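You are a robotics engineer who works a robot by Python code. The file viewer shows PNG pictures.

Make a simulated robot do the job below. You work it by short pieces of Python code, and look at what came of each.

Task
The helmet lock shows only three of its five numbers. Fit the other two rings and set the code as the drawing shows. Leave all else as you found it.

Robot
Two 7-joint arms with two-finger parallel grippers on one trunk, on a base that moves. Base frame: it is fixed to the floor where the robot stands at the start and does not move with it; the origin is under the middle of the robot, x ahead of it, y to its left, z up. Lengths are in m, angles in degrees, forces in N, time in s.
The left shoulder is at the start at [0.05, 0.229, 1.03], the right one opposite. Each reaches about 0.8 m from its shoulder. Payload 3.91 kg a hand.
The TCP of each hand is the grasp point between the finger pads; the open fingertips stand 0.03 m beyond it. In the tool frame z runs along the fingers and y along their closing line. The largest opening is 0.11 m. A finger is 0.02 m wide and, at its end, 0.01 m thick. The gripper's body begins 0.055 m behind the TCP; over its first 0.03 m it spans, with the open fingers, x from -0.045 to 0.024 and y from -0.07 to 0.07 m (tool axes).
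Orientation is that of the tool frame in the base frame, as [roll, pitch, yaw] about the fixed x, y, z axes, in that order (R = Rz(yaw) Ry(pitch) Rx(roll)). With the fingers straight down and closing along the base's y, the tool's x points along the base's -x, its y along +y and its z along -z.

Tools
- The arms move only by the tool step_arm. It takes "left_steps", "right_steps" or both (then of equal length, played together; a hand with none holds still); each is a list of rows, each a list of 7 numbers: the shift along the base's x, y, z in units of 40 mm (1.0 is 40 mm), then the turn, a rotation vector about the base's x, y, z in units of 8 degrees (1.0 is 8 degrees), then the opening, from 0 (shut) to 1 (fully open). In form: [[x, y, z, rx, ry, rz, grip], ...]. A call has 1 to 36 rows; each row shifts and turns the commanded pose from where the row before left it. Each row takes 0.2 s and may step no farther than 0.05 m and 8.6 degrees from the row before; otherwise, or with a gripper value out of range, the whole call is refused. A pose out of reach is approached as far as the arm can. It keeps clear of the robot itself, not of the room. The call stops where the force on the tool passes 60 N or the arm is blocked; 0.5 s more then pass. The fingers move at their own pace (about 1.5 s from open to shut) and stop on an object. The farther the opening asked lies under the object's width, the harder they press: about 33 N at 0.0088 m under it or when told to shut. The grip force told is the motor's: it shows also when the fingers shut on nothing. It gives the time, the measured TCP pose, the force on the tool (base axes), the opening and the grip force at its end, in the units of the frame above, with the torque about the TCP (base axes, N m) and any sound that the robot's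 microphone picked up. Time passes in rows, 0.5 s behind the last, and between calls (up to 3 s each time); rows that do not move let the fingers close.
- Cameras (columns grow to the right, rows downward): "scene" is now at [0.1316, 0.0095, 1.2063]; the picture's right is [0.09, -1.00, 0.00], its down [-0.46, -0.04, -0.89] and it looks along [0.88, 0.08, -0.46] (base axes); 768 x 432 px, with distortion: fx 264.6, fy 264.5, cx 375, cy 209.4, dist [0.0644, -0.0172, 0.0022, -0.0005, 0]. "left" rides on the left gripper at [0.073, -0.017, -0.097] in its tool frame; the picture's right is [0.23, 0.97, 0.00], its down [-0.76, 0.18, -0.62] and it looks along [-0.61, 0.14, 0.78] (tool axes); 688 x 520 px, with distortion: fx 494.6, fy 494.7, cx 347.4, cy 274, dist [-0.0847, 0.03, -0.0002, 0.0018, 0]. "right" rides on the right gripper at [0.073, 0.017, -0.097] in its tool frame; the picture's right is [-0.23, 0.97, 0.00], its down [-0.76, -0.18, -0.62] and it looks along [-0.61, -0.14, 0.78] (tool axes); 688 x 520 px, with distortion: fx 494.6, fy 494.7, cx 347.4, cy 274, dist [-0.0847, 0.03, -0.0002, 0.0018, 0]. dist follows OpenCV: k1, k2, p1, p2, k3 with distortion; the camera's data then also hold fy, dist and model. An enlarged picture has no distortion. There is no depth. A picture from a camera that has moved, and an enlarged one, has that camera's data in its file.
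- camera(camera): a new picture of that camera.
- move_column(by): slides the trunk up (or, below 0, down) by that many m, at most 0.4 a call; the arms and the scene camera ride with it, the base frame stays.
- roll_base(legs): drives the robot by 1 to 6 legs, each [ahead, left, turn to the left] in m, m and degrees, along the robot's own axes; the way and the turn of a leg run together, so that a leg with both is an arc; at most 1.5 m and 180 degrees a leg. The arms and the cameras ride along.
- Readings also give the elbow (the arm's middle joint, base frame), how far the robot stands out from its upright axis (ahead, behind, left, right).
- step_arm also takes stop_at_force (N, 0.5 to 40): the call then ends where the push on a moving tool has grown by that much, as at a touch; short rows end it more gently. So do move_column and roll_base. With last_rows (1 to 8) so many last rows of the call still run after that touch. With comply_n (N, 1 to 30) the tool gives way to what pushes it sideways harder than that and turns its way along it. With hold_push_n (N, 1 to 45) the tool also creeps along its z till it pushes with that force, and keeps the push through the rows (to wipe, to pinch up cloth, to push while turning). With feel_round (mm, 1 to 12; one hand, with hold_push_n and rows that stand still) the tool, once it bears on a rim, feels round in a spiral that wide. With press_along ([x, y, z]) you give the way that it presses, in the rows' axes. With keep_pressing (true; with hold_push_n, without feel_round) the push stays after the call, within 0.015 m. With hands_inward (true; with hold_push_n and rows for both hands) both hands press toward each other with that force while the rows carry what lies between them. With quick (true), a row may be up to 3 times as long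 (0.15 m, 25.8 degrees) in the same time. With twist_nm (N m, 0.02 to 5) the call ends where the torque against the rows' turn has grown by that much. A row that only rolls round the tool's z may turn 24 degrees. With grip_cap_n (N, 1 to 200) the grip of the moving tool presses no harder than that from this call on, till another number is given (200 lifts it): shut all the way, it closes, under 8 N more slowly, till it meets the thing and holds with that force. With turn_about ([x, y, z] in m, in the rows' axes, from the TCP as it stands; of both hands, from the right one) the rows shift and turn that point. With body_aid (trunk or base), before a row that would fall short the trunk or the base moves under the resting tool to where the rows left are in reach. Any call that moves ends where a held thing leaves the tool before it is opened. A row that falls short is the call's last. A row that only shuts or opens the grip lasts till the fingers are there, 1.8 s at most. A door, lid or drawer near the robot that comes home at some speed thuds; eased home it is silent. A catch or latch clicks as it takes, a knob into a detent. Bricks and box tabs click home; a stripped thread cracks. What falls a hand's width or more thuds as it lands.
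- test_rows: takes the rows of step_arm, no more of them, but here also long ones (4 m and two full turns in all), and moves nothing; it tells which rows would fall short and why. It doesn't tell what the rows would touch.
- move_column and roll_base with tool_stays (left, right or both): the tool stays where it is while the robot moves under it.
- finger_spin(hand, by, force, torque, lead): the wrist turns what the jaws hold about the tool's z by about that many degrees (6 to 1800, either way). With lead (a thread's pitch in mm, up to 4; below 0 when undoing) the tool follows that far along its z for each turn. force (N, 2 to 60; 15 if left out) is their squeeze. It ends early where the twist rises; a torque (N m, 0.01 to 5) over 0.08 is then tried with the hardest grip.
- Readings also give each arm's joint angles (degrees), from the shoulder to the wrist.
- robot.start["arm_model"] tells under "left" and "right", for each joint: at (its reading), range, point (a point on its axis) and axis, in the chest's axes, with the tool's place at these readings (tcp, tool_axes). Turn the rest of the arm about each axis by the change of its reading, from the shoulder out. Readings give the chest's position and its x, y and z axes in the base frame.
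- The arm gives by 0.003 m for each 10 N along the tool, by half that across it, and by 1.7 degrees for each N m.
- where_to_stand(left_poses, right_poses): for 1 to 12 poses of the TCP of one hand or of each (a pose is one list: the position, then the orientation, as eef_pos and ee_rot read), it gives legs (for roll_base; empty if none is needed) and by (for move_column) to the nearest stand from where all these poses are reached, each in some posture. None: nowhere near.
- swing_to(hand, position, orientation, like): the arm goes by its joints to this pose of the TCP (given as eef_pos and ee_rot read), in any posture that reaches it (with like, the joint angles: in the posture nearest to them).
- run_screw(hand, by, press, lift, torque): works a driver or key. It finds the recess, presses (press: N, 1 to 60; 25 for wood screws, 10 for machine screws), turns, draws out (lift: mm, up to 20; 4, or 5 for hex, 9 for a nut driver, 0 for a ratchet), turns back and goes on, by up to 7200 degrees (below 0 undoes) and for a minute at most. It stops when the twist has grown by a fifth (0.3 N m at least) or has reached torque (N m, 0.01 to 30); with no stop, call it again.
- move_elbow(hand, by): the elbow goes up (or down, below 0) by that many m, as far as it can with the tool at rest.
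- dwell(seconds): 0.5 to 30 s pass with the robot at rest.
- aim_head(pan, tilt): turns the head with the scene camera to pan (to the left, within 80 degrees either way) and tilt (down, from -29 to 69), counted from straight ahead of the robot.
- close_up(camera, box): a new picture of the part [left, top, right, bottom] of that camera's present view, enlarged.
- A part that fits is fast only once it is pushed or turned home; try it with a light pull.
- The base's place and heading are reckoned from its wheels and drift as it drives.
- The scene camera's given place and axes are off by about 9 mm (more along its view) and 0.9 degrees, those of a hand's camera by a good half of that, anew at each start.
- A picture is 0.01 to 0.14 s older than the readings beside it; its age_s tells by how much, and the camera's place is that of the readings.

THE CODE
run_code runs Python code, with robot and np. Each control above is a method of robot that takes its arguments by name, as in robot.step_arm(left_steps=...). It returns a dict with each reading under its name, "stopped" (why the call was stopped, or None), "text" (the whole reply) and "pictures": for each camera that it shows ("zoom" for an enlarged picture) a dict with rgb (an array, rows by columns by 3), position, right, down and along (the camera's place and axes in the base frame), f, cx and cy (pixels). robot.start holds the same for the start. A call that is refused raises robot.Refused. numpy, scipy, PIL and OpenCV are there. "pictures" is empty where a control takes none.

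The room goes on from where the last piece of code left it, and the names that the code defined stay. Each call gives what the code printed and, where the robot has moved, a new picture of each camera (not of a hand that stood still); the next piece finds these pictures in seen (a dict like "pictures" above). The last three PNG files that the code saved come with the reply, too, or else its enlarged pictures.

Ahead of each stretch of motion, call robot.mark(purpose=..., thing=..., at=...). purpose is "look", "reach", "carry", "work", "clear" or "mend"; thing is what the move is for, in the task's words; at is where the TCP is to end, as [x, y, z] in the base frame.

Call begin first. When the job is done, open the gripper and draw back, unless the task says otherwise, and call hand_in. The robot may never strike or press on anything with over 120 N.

Request:
begin()

```text
The code runs in /workdir/runs/start0.
clock: 0.0
left_eef_pos: [0.536, 0.1812, 0.9941]
left_ee_rot: [180.0, 0.0, 180.0]
left_force: [-0.5, -0.5, 0.3]
left_moment: [-0.03, -0.02, 0.01]
left_opening: 0.11
left_gripper_force: 0.2
left_joint angles: [94.1, 28.4, -66.8, 73.8, 86.3, -115.2, 45.3]
left_elbow: [0.3297, 0.361, 1.0568]
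right_eef_pos: [0.3779, -0.1757, 0.9691]
right_ee_rot: [-180.0, 0.0, -179.9]
right_force: [-0.2, 0.5, -0.5]
right_moment: [0.0, -0.02, 0.0]
right_opening: 0.11
right_gripper_force: 0.0
right_joint angles: [87.1, 43.6, -60.8, 116.3, -79.3, 115.2, -105.5]
right_elbow: [0.287, -0.4315, 1.0264]
trunk travel left (down, up): [-0.25, 0.253]
robot x, y, heading: [0.0014, 0.0004, -0.2]
stands out: [0.584, 0.295, 0.433, 0.499]
chest position: [-0.0002, 0.0004, 1.0311]
chest axes: [[1.0, 0.0, 0.0], [0.0, 1.0, 0.0], [0.0, 0.0, 1.0]]
head pan, tilt: [5.3, 27.4]
at 0 s; pictures: scene, right, left
```

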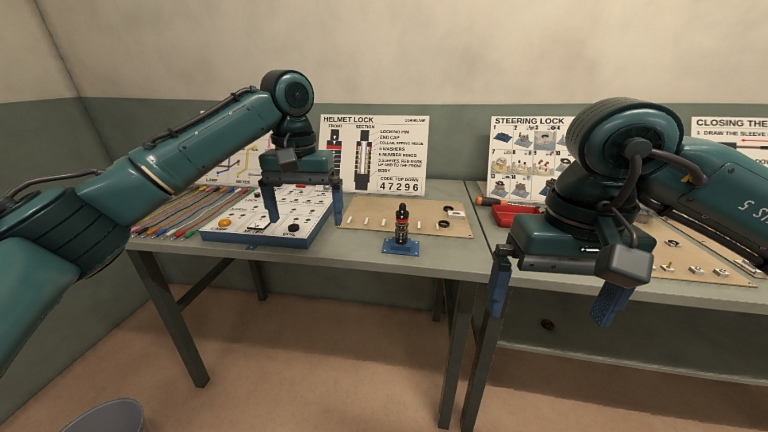

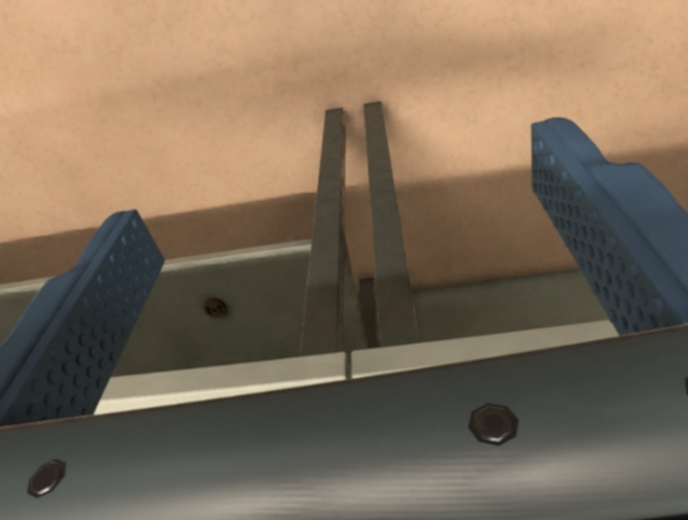

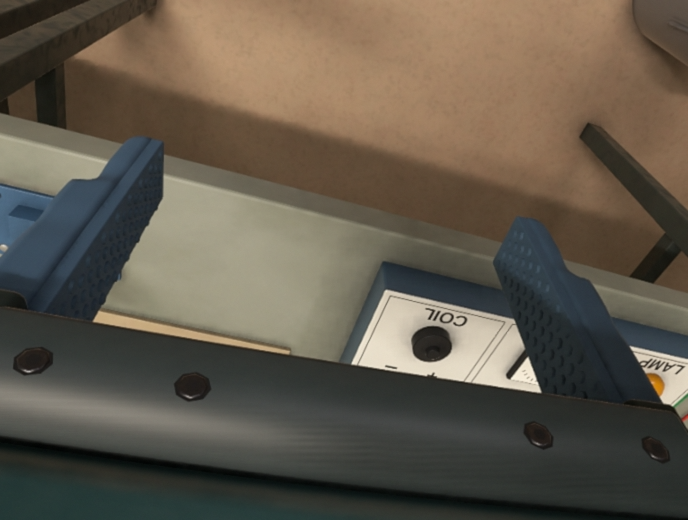

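```python
import numpy as np
from PIL import Image
def sv(p,name):
    Image.fromarray(np.asarray(p['rgb']).astype('uint8')).save(name)
r=robot.close_up(camera='scene',box=[310,105,440,205])
sv(r['pictures']['zoom'],'a.png')
print({k:v for k,v in r['pictures']['zoom'].items() if k!='rgb'}, r['pictures']['zoom']['rgb'].shape)
r=robot.close_up(camera='scene',box=[335,185,480,265])
sv(r['pictures']['zoom'],'b.png')
r=robot.close_up(camera='scene',box=[370,195,435,260])
sv(r['pictures']['zoom'],'c.png')
print(robot.start.keys())
print(robot.start['arm_model'])
print({k:v for k,v in robot.start['pictures']['scene'].items() if k!='rgb'})
```

```text
{'position': array([0.1316, 0.0095, 1.2063]), 'right': array([ 0.0922, -0.9957,  0.    ]), 'down': array([-0.458 , -0.0424, -0.8879]), 'along': array([ 0.8842,  0.0818, -0.46  ]), 'f': 1159.4, 'cx': 383.7, 'cy': 454.2, 'age_s': 0.035} (435, 768, 3)
dict_keys(['stopped', 'text', 'clock', 'left_eef_pos', 'left_ee_rot', 'left_force', 'left_moment', 'left_opening', 'left_gripper_force', 'left_joint angles', 'left_elbow', 'right_eef_pos', 'right_ee_rot', 'right_force', 'right_moment', 'right_opening', 'right_gripper_force', 'right_joint angles', 'right_elbow', 'trunk travel left (down, up)', 'robot x, y, heading', 'stands out', 'chest position', 'chest axes', 'head pan, tilt', 'pictures', 'arm_model'])
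{'left': {'at': [94.1, 28.37, -66.78, 73.77, 86.32, -115.17, 45.34], 'range': [[-66.0, 170.0], [-23.0, 147.0], [-147.0, 147.0], [2.0, 144.0], [-164.0, 164.0], [-115.0, 115.0], [-172.0, 172.0]], 'point': [[0.05, 0.1646, 0.0], [0.05, 0.229, 0.0], [0.1316, 0.2732, 0.0059], [0.3302, 0.3601, 0.028], [0.4059, 0.312, 0.0677], [0.5357, 0.1807, 0.1544], [0.5357, 0.1807, 0.0994]], 'axis': [[0.0, -1.0, 0.0], [-0.0715, 0.0, 0.9974], [-0.8777, -0.4751, -0.0629], [0.2526, -0.347, -0.9032], [-0.6364, 0.6436, -0.4252], [-0.7112, -0.703, 0.0002], [0.0001, 0.0001, 1.0]], 'slides': [False, False, False, False, False, False, False], 'tcp': [0.5357, 0.1807, -0.0356], 'tool_axes': [[-1.0, -0.0002, 0.0001], [-0.0002, 1.0, -0.0001], [-0.0001, -0.0001, -1.0]]}, 'right': {'at': [87.05, 43.6, -60.84, 116.26, -79.31, 115.16, -105.51], 'range': [[-66.0, 170.0], [-23.0, 147.0], [-147.0, 147.0], [2.0, 144.0], [-164.0, 164.0], [-115.0, 115.0], [-172.0, 172.0]], 'point': [[0.05, -0.1646, 0.0], [0.05, -0.229, 0.0], [0.1173, -0.2931, -0.0035], [0.2867, -0.4301, -0.0024], [0.3285, -0.3532, 0.0417], [0.3778, -0.1752, 0.1284], [0.3778, -0.1752, 0.0734]], 'axis': [[0.0, -1.0, 0.0], [-0.0514, 0.0, -0.9987], [0.7232, -0.6896, -0.0372], [-0.2906, -0.3528, 0.8894], [0.2419, 0.8722, 0.4251], [-0.9636, 0.2673, -0.0002], [0.0002, -0.0002, -1.0]], 'slides': [False, False, False, False, False, False, False], 'tcp': [0.3778, -0.1753, -0.0616], 'tool_axes': [[-1.0, -0.0001, -0.0002], [-0.0001, 1.0, -0.0002], [0.0002, -0.0002, -1.0]]}}
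{'position': array([0.1316, 0.0095, 1.2063]), 'right': array([ 0.0922, -0.9957,  0.    ]), 'down': array([-0.458 , -0.0424, -0.8879]), 'along': array([ 0.8842,  0.0818, -0.46  ]), 'f': 264.6, 'cx': 375.0, 'cy': 209.4, 'fy': 264.5, 'dist': array([ 0.0644, -0.0172,  0.0022, -0.0005,  0.    ]), 'model': 'radial', 'age_s': 0.035}
at 0 s; pictures: a.png, b.png, c.png
```

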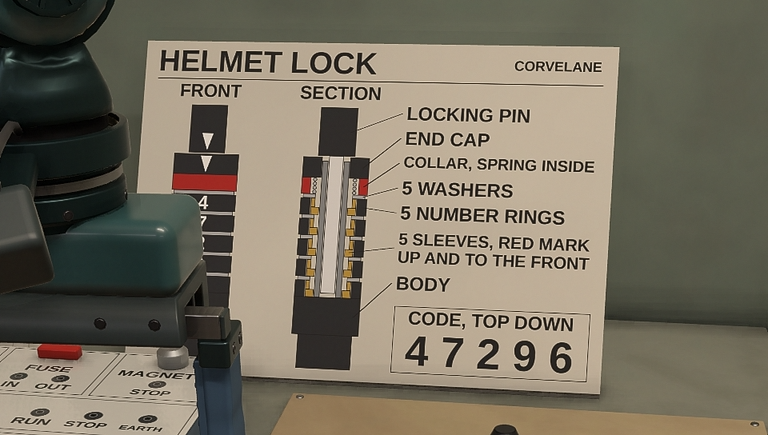

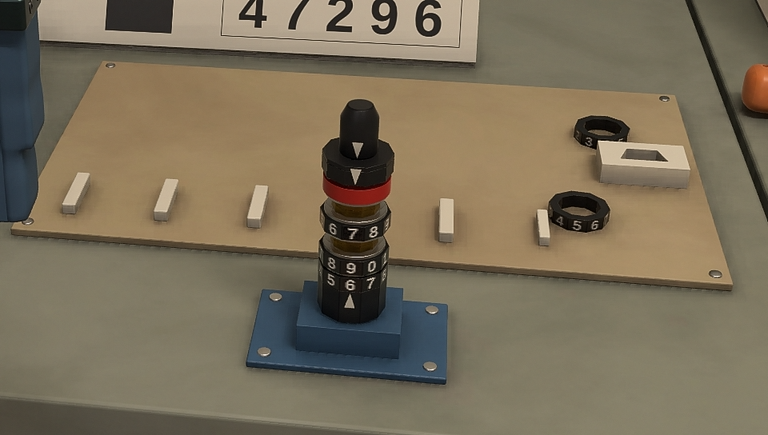

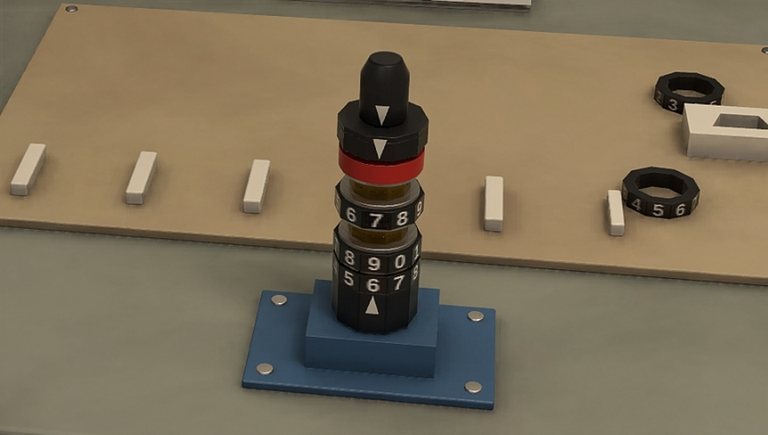

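```python
r=robot.close_up(camera='scene',box=[345,122,385,195])
sv(r['pictures']['zoom'],'a.png')
r=robot.close_up(camera='scene',box=[386,198,418,252])
sv(r['pictures']['zoom'],'b.png')
r=robot.close_up(camera='scene',box=[425,198,477,234])
sv(r['pictures']['zoom'],'c.png')
```

```text
at 0 s; pictures: a.png, b.png, c.png
```

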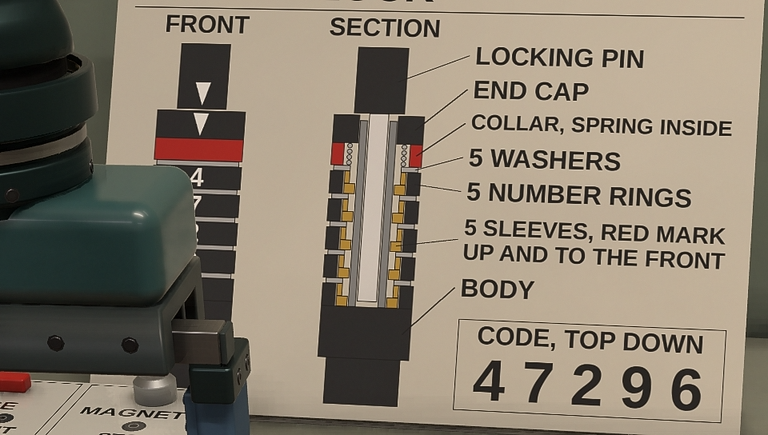

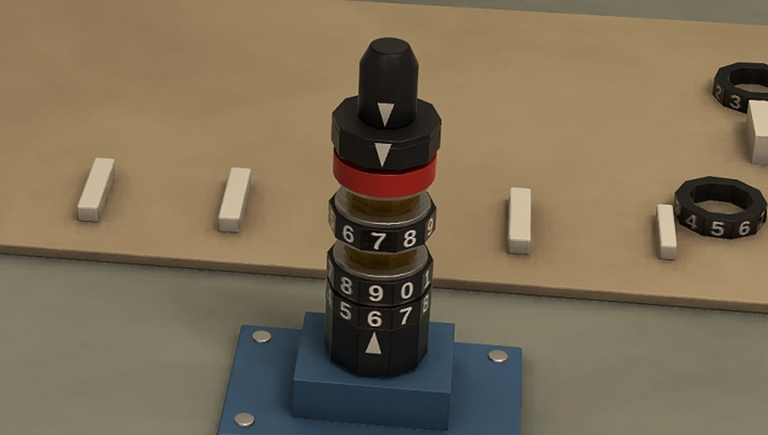

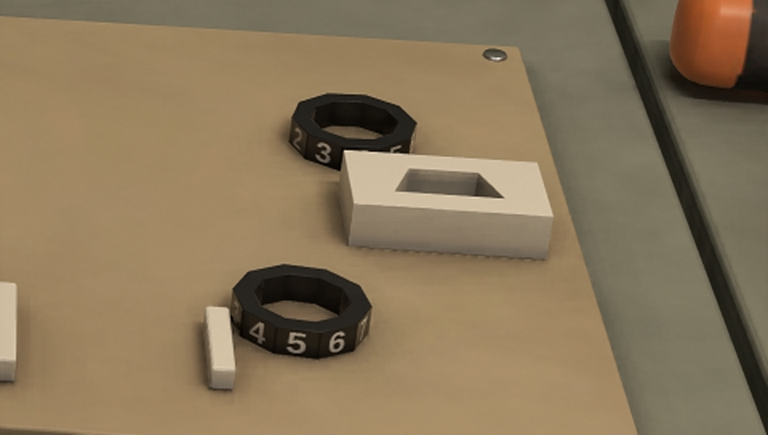

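```python
def zoom(cam,box,name=None,scale=1,crop=None):
    r=robot.close_up(camera=cam,box=[int(round(b)) for b in box])
    p=r['pictures']['zoom']
    if name:
        im=Image.fromarray(np.asarray(p['rgb']).astype('uint8'))
        if crop: im=im.crop(crop)
        if scale!=1: im=im.resize((int(im.width*scale),int(im.height*scale)),Image.BICUBIC)
        im.save(name)
    return p
p=zoom('scene',[350,136,380,180],'a.png',2.5,(234,0,534,435)); print(p['f'],p['rgb'].shape)
p=zoom('scene',[390,200,414,248],'b.png',2.5,(234,0,534,435)); print(p['f'])
p=zoom('scene',[330,110,420,200],'c.png',2); print(p['f'])
```

```text
2624.9 (435, 768, 3)
2403.3
1288.0
at 0 s; pictures: a.png, b.png, c.png
```

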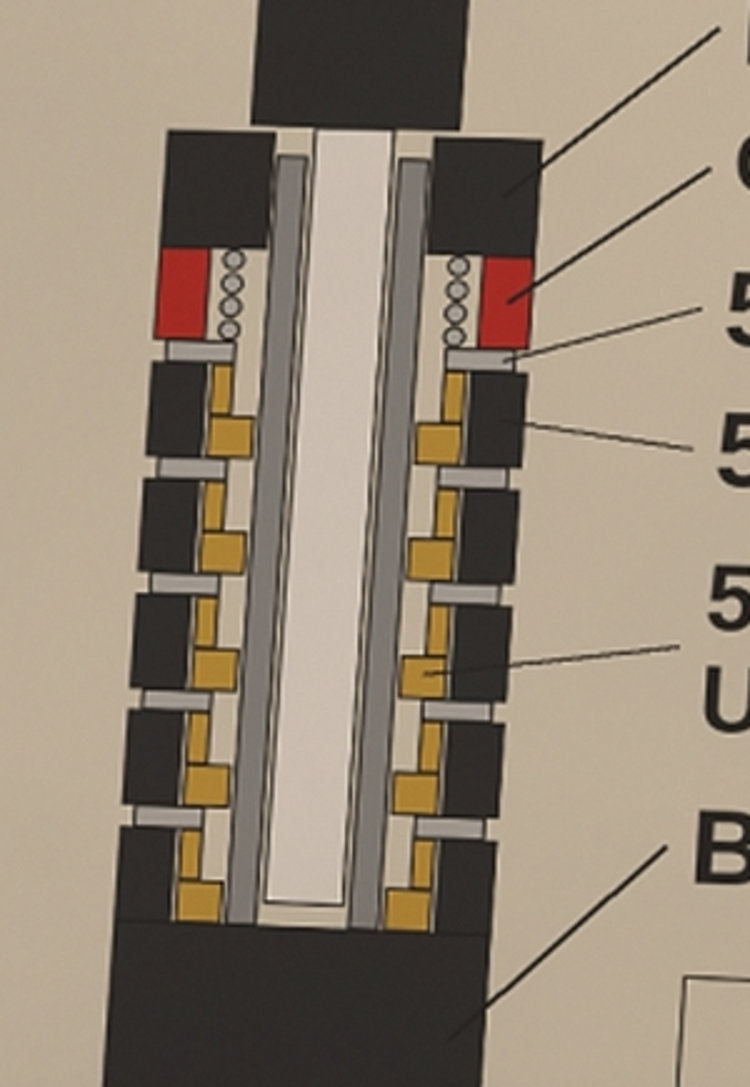

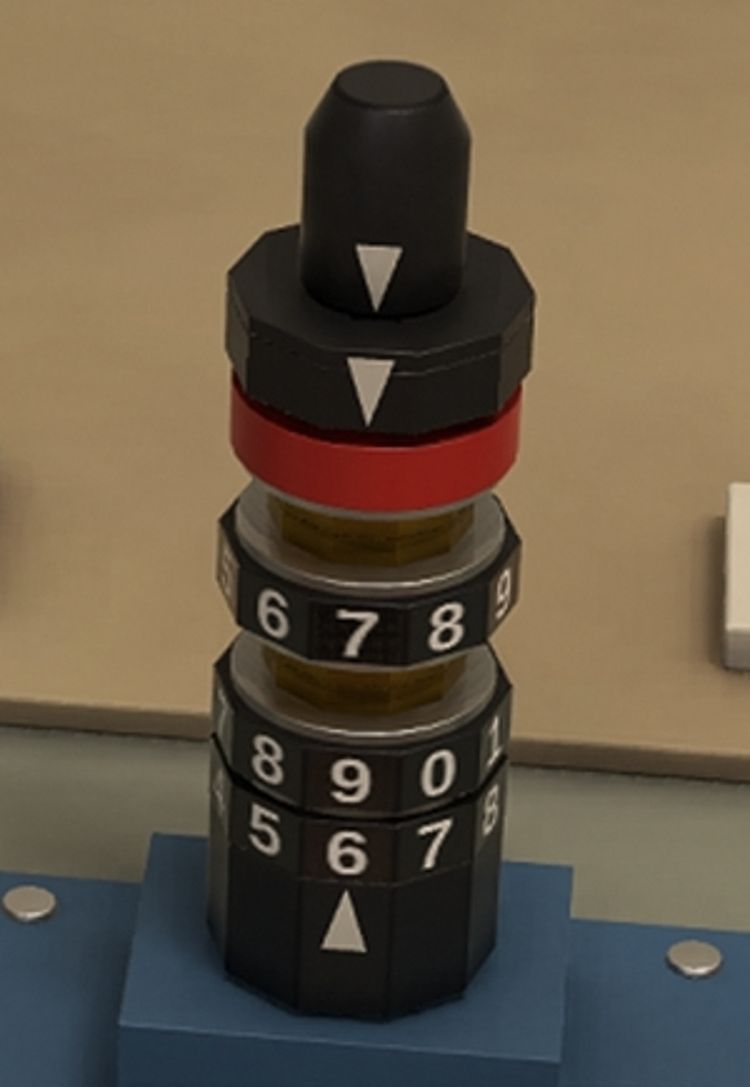

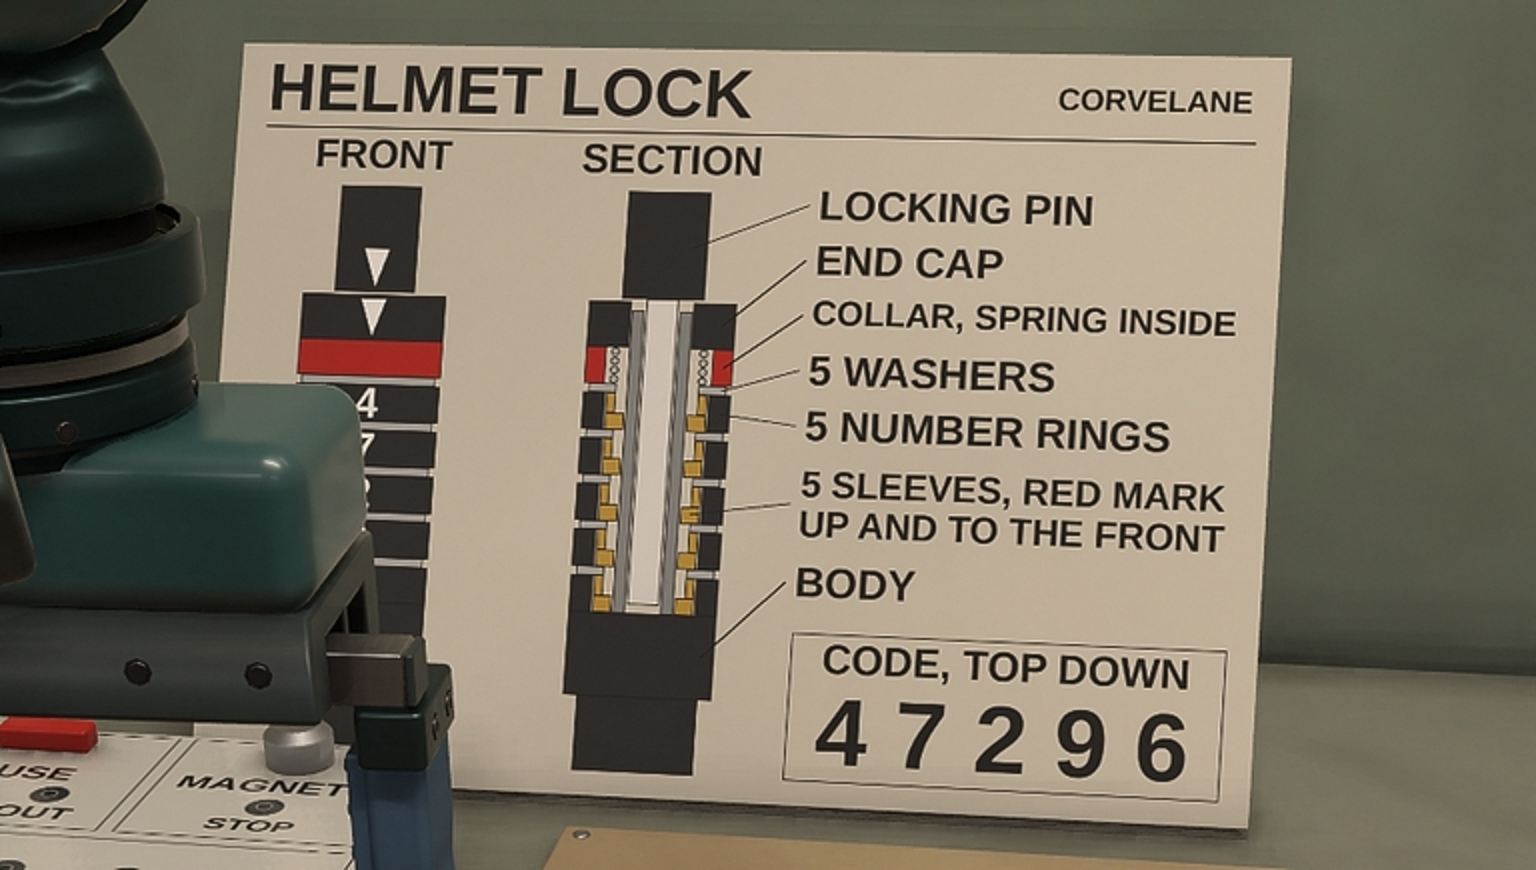

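```python
import cv2
from scipy.spatial.transform import Rotation as Rot
def ray(p,u,v):
    fy=p.get('fy',p['f'])
    if 'dist' in p and p['dist'] is not None:
        K=np.array([[p['f'],0,p['cx']],[0,fy,p['cy']],[0,0,1.]])
        x,y=cv2.undistortPoints(np.array([[[u,v]]],float),K,np.array(p['dist'],float))[0,0]
    else:
        x=(u-p['cx'])/p['f']; y=(v-p['cy'])/fy
    d=np.array(p['along'])+x*np.array(p['right'])+y*np.array(p['down'])
    return np.array(p['position'],float),d/np.linalg.norm(d)
def proj(p,X):
    X=np.atleast_2d(np.array(X,float))-np.array(p['position'])
    c=np.stack([X@p['right'],X@p['down'],X@p['along']],1)
    x=c[:,0]/c[:,2]; y=c[:,1]/c[:,2]
    if 'dist' in p and p['dist'] is not None:
        k1,k2,p1,p2,k3=p['dist']; r2=x*x+y*y; f=1+k1*r2+k2*r2**2+k3*r2**3
        x,y=x*f+2*p1*x*y+p2*(r2+2*x*x), y*f+p1*(r2+2*y*y)+2*p2*x*y
    return np.stack([p['cx']+p['f']*x,p['cy']+p.get('fy',p['f'])*y],1)
def onz(p,u,v,z):
    o,d=ray(p,u,v); return o+d*(z-o[2])/d[2]
def tri(*rs):
    A=np.zeros((3,3));b=np.zeros(3)
    for o,d in rs:
        M=np.eye(3)-np.outer(d,d);A+=M;b+=M@o
    X=np.linalg.solve(A,b)
    return X,[float(np.linalg.norm(np.cross(X-o,d))) for o,d in rs]
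np.set_printoptions(precision=4,suppress=True,linewidth=160)
pB=zoom('scene',[335,185,480,265],'a.png',2)
pL=zoom('left',[0,150,340,400],'b.png',2)
pS=zoom('scene',[250,200,350,260],'c.png',2)
print({k:v for k,v in pL.items() if k!='rgb'})
```

```text
{'position': array([0.464 , 0.1626, 1.0926]), 'right': array([-0.2267,  0.974 ,  0.0014]), 'down': array([0.7627, 0.1766, 0.6222]), 'along': array([ 0.6058,  0.1421, -0.7829]), 'f': 955.0, 'cx': 702.2, 'cy': 255.7, 'age_s': 0.028}
at 0 s; pictures: a.png, b.png, c.png
```

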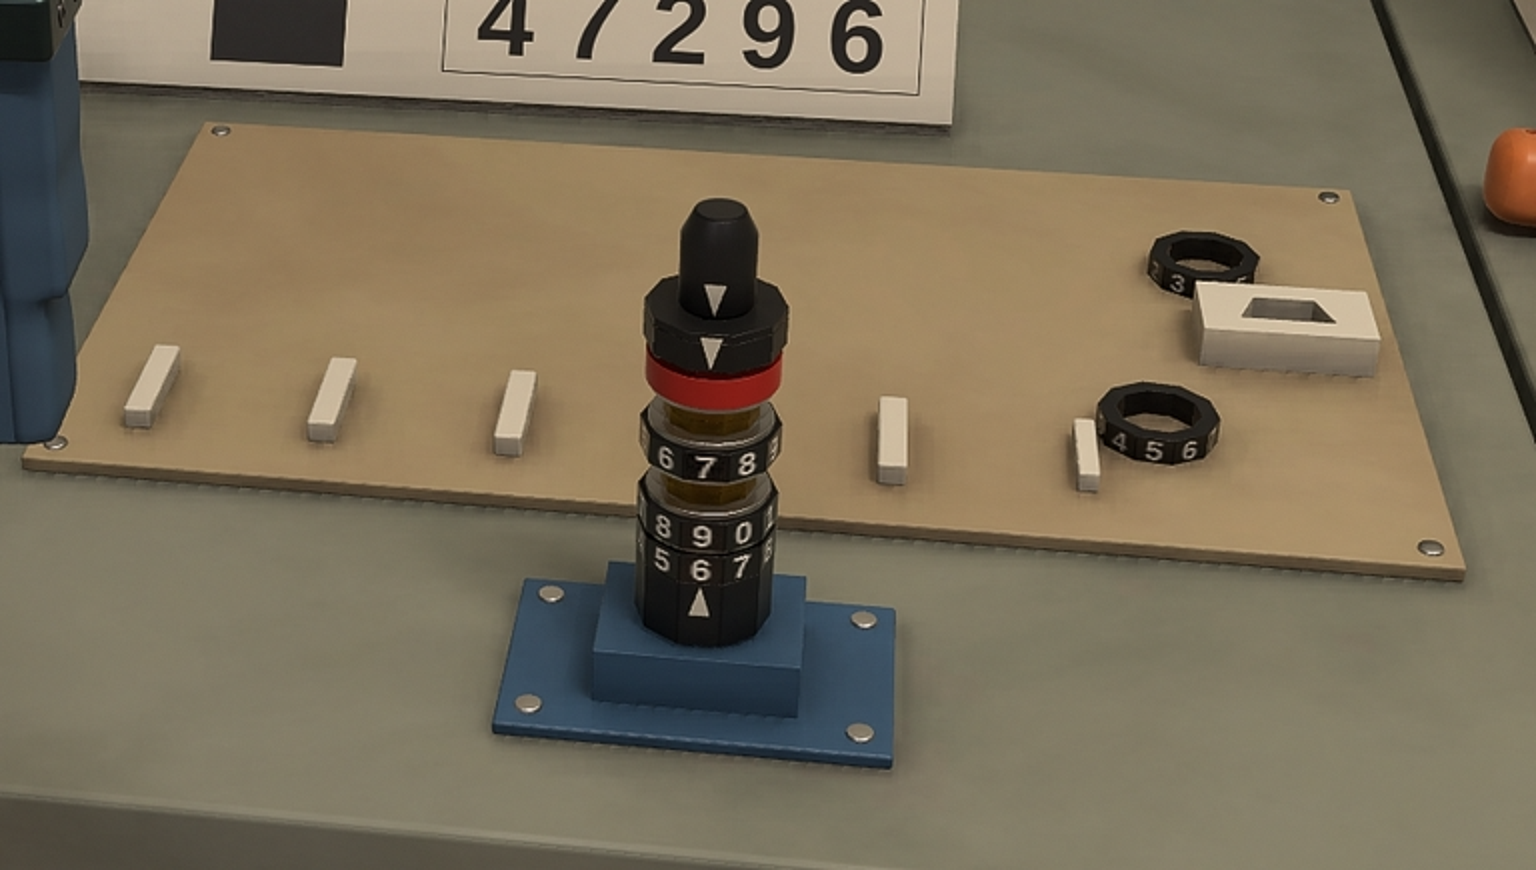

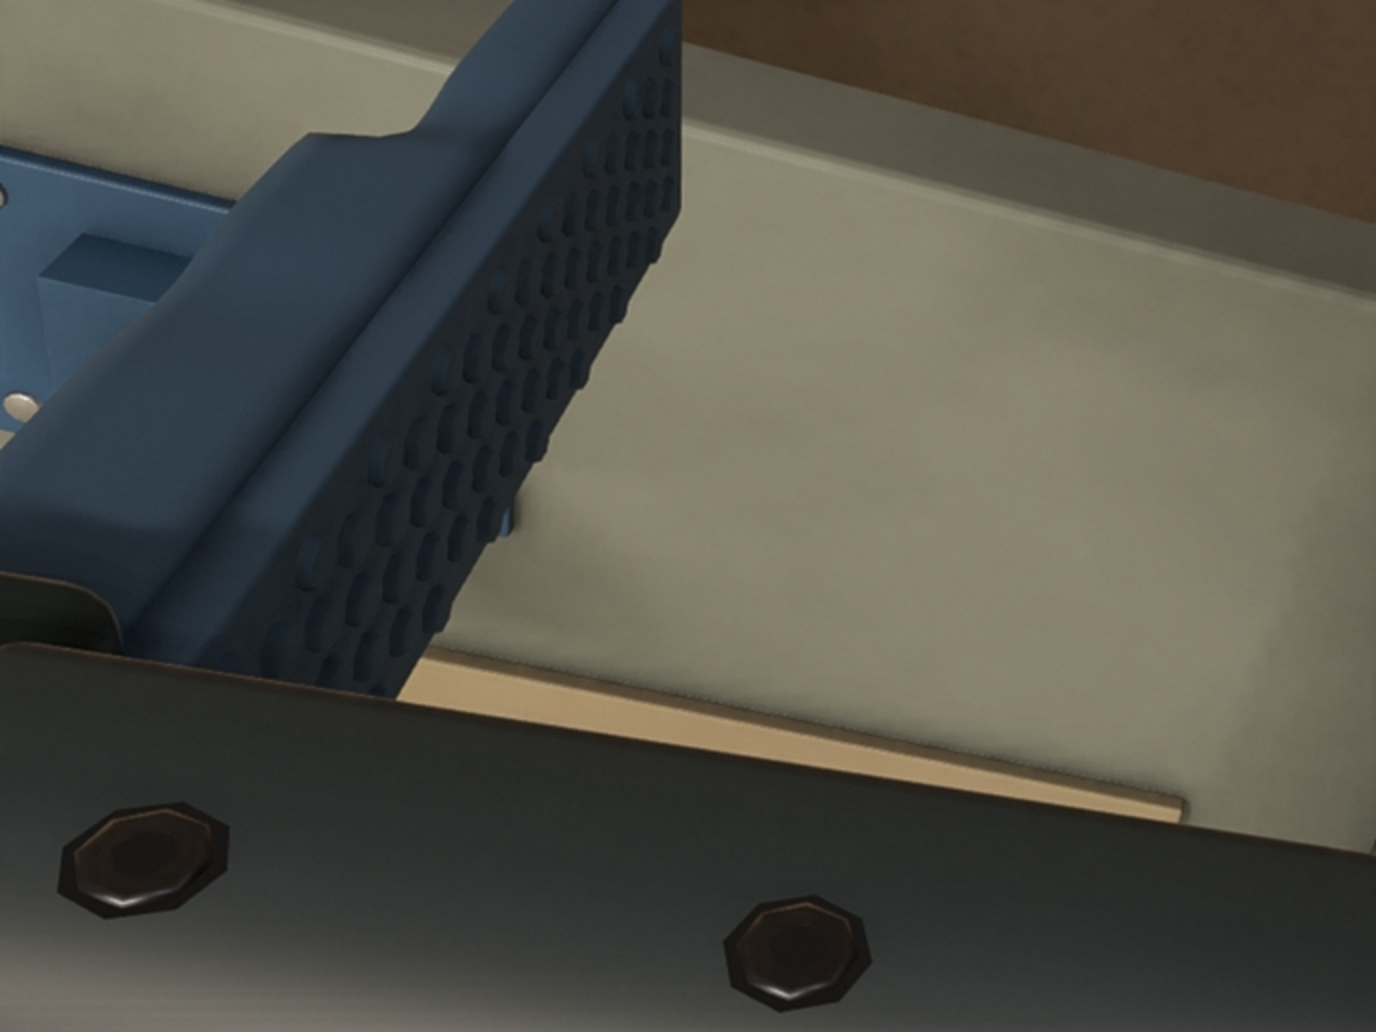

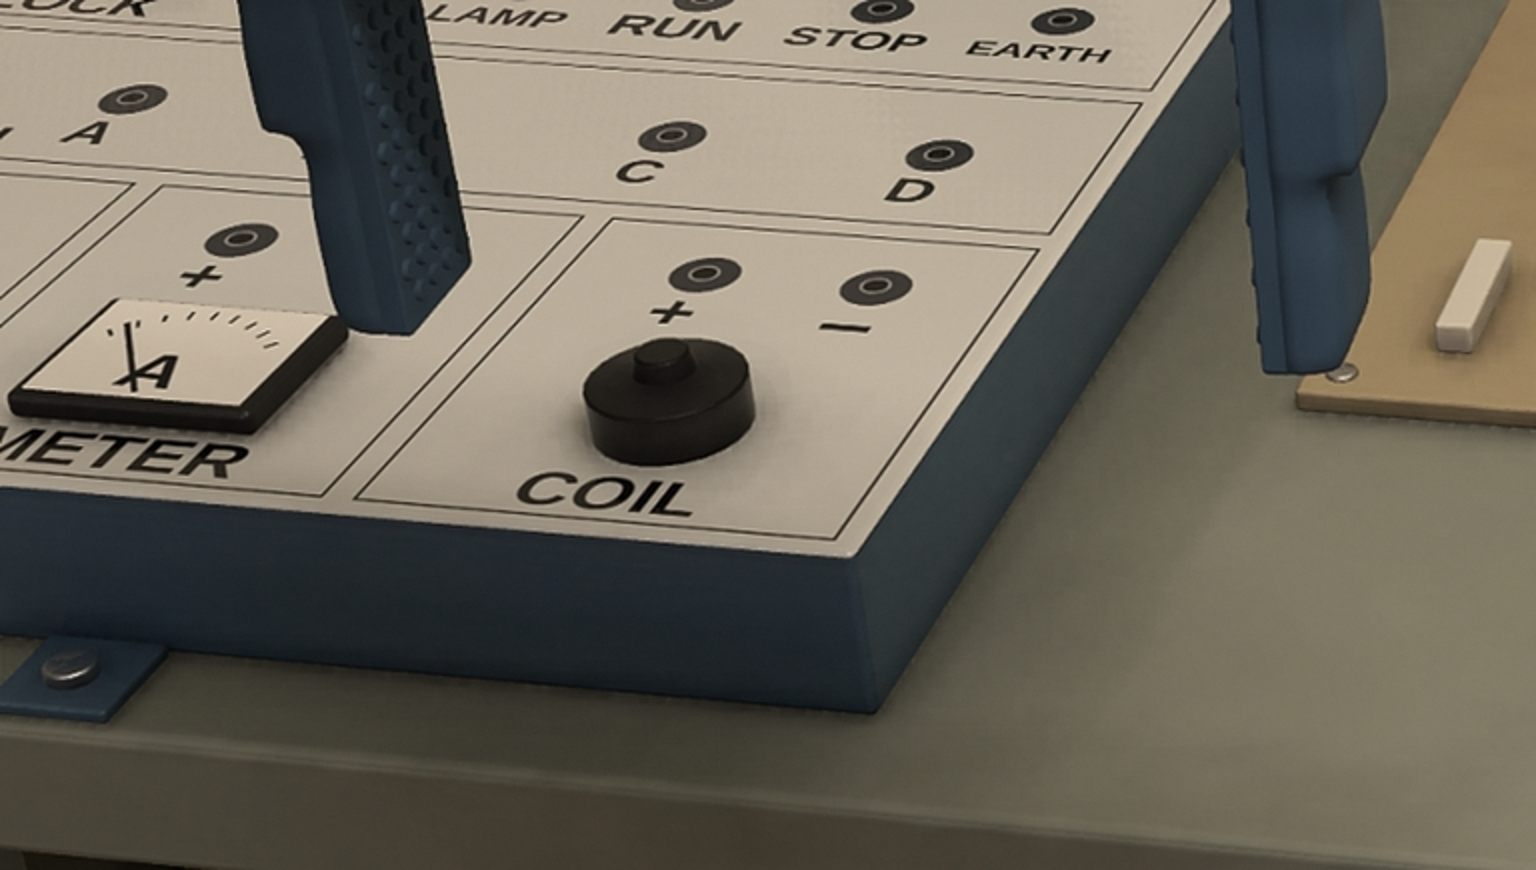

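```python
L0=robot.start['pictures']['left']; S0=robot.start['pictures']['scene']
print('mat corner',tri(ray(pB,23/2,459/2),ray(pL,1181/2,809/2)))
print('far right screw',tri(ray(pB,863/2,620/2),ray(pL,21/2,406/2)))
print('block near right top',tri(ray(pB,800/2,667/2),ray(pL,39/2,277/2)))
print('block near right bot',tri(ray(pB,798/2,716/2),ray(pL,85/2,235/2)))
print('box corner top',tri(ray(pS,852/2,557/2),ray(L0,386,290)))
print('box corner bot',tri(ray(pS,877/2,712/2),ray(L0,384,262)))
```

```text
mat corner (array([0.7894, 0.1847, 0.7978]), [0.002647284260376636, 0.0026472842603768396])
far right screw (array([ 0.7265, -0.0444,  0.8008]), [0.002567232854760668, 0.0025672328547606425])
block near right top (array([ 0.685 , -0.0265,  0.8144]), [0.0028829475322651836, 0.002882947532265126])
block near right bot (array([ 0.6855, -0.0268,  0.7997]), [0.0030355676116146303, 0.003035567611614696])
box corner top (array([0.6746, 0.2365, 0.8322]), [0.0028543951642972768, 0.0028543951642971683])
box corner bot (array([0.6763, 0.2372, 0.7978]), [0.0033345683595090987, 0.003334568359508971])
at 0 s; pictures: none, as the robot has not moved
```

```python
zt=0.794
for n,(u,v,z) in dict(screwFL=(551,594,.799),screwFR=(863,620,.799),screwNL=(528,703,.799),screwNR=(860,733,.799),
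  blkNL=(593,651,.813),blkNR=(800,667,.813),blkFL=(608,563,.813),blkFR=(806,577,.813),
  matNL=(23,459,.797),matNR=(1465,570,.797),matFL=(206,122,.797),matFR=(1350,190,.797),
  ring1=(1158,404,.805),ring1L=(1096,404,.805),ring1R=(1221,410,.805),ring2=(1204,251,.805),
  hole=(1288,311,.812),hNL=(1203,330,.812),hNR=(1379,339,.812),hFL=(1197,282,.812),hFR=(1370,291,.812),
  b1n=(136,410,.802),b1f=(167,346,.802),b2n=(321,424,.802),b2f=(345,358,.802),b3n=(508,438,.802),b3f=(523,371,.802),b5n=(893,467,.802),b5f=(893,397,.802),b6n=(1088,477,.802),b6f=(1084,419,.802),
  edge1=(0,792,zt),edge2=(900,866,zt)).items():
    print(n,onz(pB,u/2,v/2,z))
def atx(p,u,v,x):
    o,d=ray(p,u,v); return o+d*(x-o[0])/d[0]
print('pin top',atx(pB,720/2,210/2,0.706))
for n,(u,v) in dict(capTopFront=(711,338),capBot=(710,370),colBot=(708,409),r2top=(705,452),r2bot=(705,482),r4top=(702,521),r4bot=(701,551),r5top=(701,556),r5bot=(700,585),bodybot=(698,645)).items():
    print(n,atx(pB,u/2,v/2,0.69))
print(atx(pB,643/2,310/2,0.706),atx(pB,790/2,320/2,0.706),atx(pB,680/2,260/2,0.706),atx(pB,758/2,262/2,0.706))
```

```text
screwFL [0.7376 0.0332 0.799 ]
screwFR [ 0.7331 -0.0461  0.799 ]
screwNL [0.6901 0.0362 0.799 ]
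screwNR [ 0.6854 -0.0433  0.799 ]
blkNL [0.6933 0.021  0.813 ]
blkNR [ 0.6913 -0.0284  0.813 ]
blkFL [0.732  0.0188 0.813 ]
blkFR [ 0.7302 -0.0308  0.813 ]
matNL [0.794  0.1836 0.797 ]
matNR [ 0.7738 -0.2042  0.797 ]
matFL [1.0239 0.1693 0.797 ]
matFR [ 1.0048 -0.2194  0.797 ]
ring1 [ 0.8402 -0.1333  0.805 ]
ring1L [ 0.8386 -0.1158  0.805 ]
ring1R [ 0.8384 -0.1505  0.805 ]
ring2 [ 0.9386 -0.1607  0.805 ]
hole [ 0.887  -0.1766  0.812 ]
hNL [ 0.8728 -0.1498  0.812 ]
hNR [ 0.8719 -0.1998  0.812 ]
hFL [ 0.9034 -0.1525  0.812 ]
hFR [ 0.9022 -0.2033  0.812 ]
b1n [0.8153 0.1554 0.802 ]
b1f [0.8532 0.1531 0.802 ]
b2n [0.8123 0.102  0.802 ]
b2f [0.8509 0.0998 0.802 ]
b3n [0.8095 0.049  0.802 ]
b3f [0.8479 0.0472 0.802 ]
b5n [ 0.8038 -0.0572  0.802 ]
b5f [ 0.8426 -0.0593  0.802 ]
b6n [ 0.8034 -0.1099  0.802 ]
b6f [ 0.835  -0.1124  0.802 ]
edge1 [0.6507 0.1575 0.794 ]
edge2 [ 0.6431 -0.0507  0.794 ]
pin top [ 0.706 -0.004  0.926]
capTopFront [ 0.69   -0.0031  0.9018]
capBot [ 0.69   -0.0033  0.8936]
colBot [ 0.69   -0.0033  0.8834]
r2top [ 0.69   -0.0031  0.872 ]
r2bot [ 0.69   -0.0035  0.864 ]
r4top [ 0.69   -0.0033  0.8534]
r4bot [ 0.69   -0.0034  0.8451]
r5top [ 0.69   -0.0035  0.8438]
r5bot [ 0.69   -0.0036  0.8357]
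bodybot [ 0.69   -0.0039  0.8186]
[0.706  0.0124 0.8996] [ 0.706  -0.0213  0.8987] [0.706  0.0045 0.9129] [ 0.706  -0.0132  0.9132]
at 0 s; pictures: none, as the robot has not moved
```

```python
o=[180,0,177]
R=[[0.708,-0.004,1.02]+o,[0.708,-0.004,0.88]+o,[0.94,-0.16,0.83]+o,[0.84,-0.133,0.83]+o,[0.887,-0.177,0.97]+o,[0.83,0.05,0.83]+o,[0.9,-0.03,0.83]+o]
Lp=[[0.708,-0.004,0.98]+o,[0.708,-0.004,0.88]+o,[0.83,0.15,0.83]+o,[0.83,0.0,0.83]+o,[0.9,0.1,0.83]+o]
r=robot.where_to_stand(left_poses=Lp,right_poses=R); print(r['text'])
r=robot.where_to_stand(right_poses=R); print(r['text'])
p=zoom('scene',[440,198,470,222],'a.png',2)
p=zoom('scene',[335,205,395,235],'b.png',2)
p=zoom('scene',[400,180,768,432],'c.png',2)
```

```text
legs: [[0.45, 0.075, 0.0]]
by: 0.1
legs: [[0.45, 0.075, 0.0]]
by: 0.0
at 0 s; pictures: scene, a.png, b.png, c.png
```

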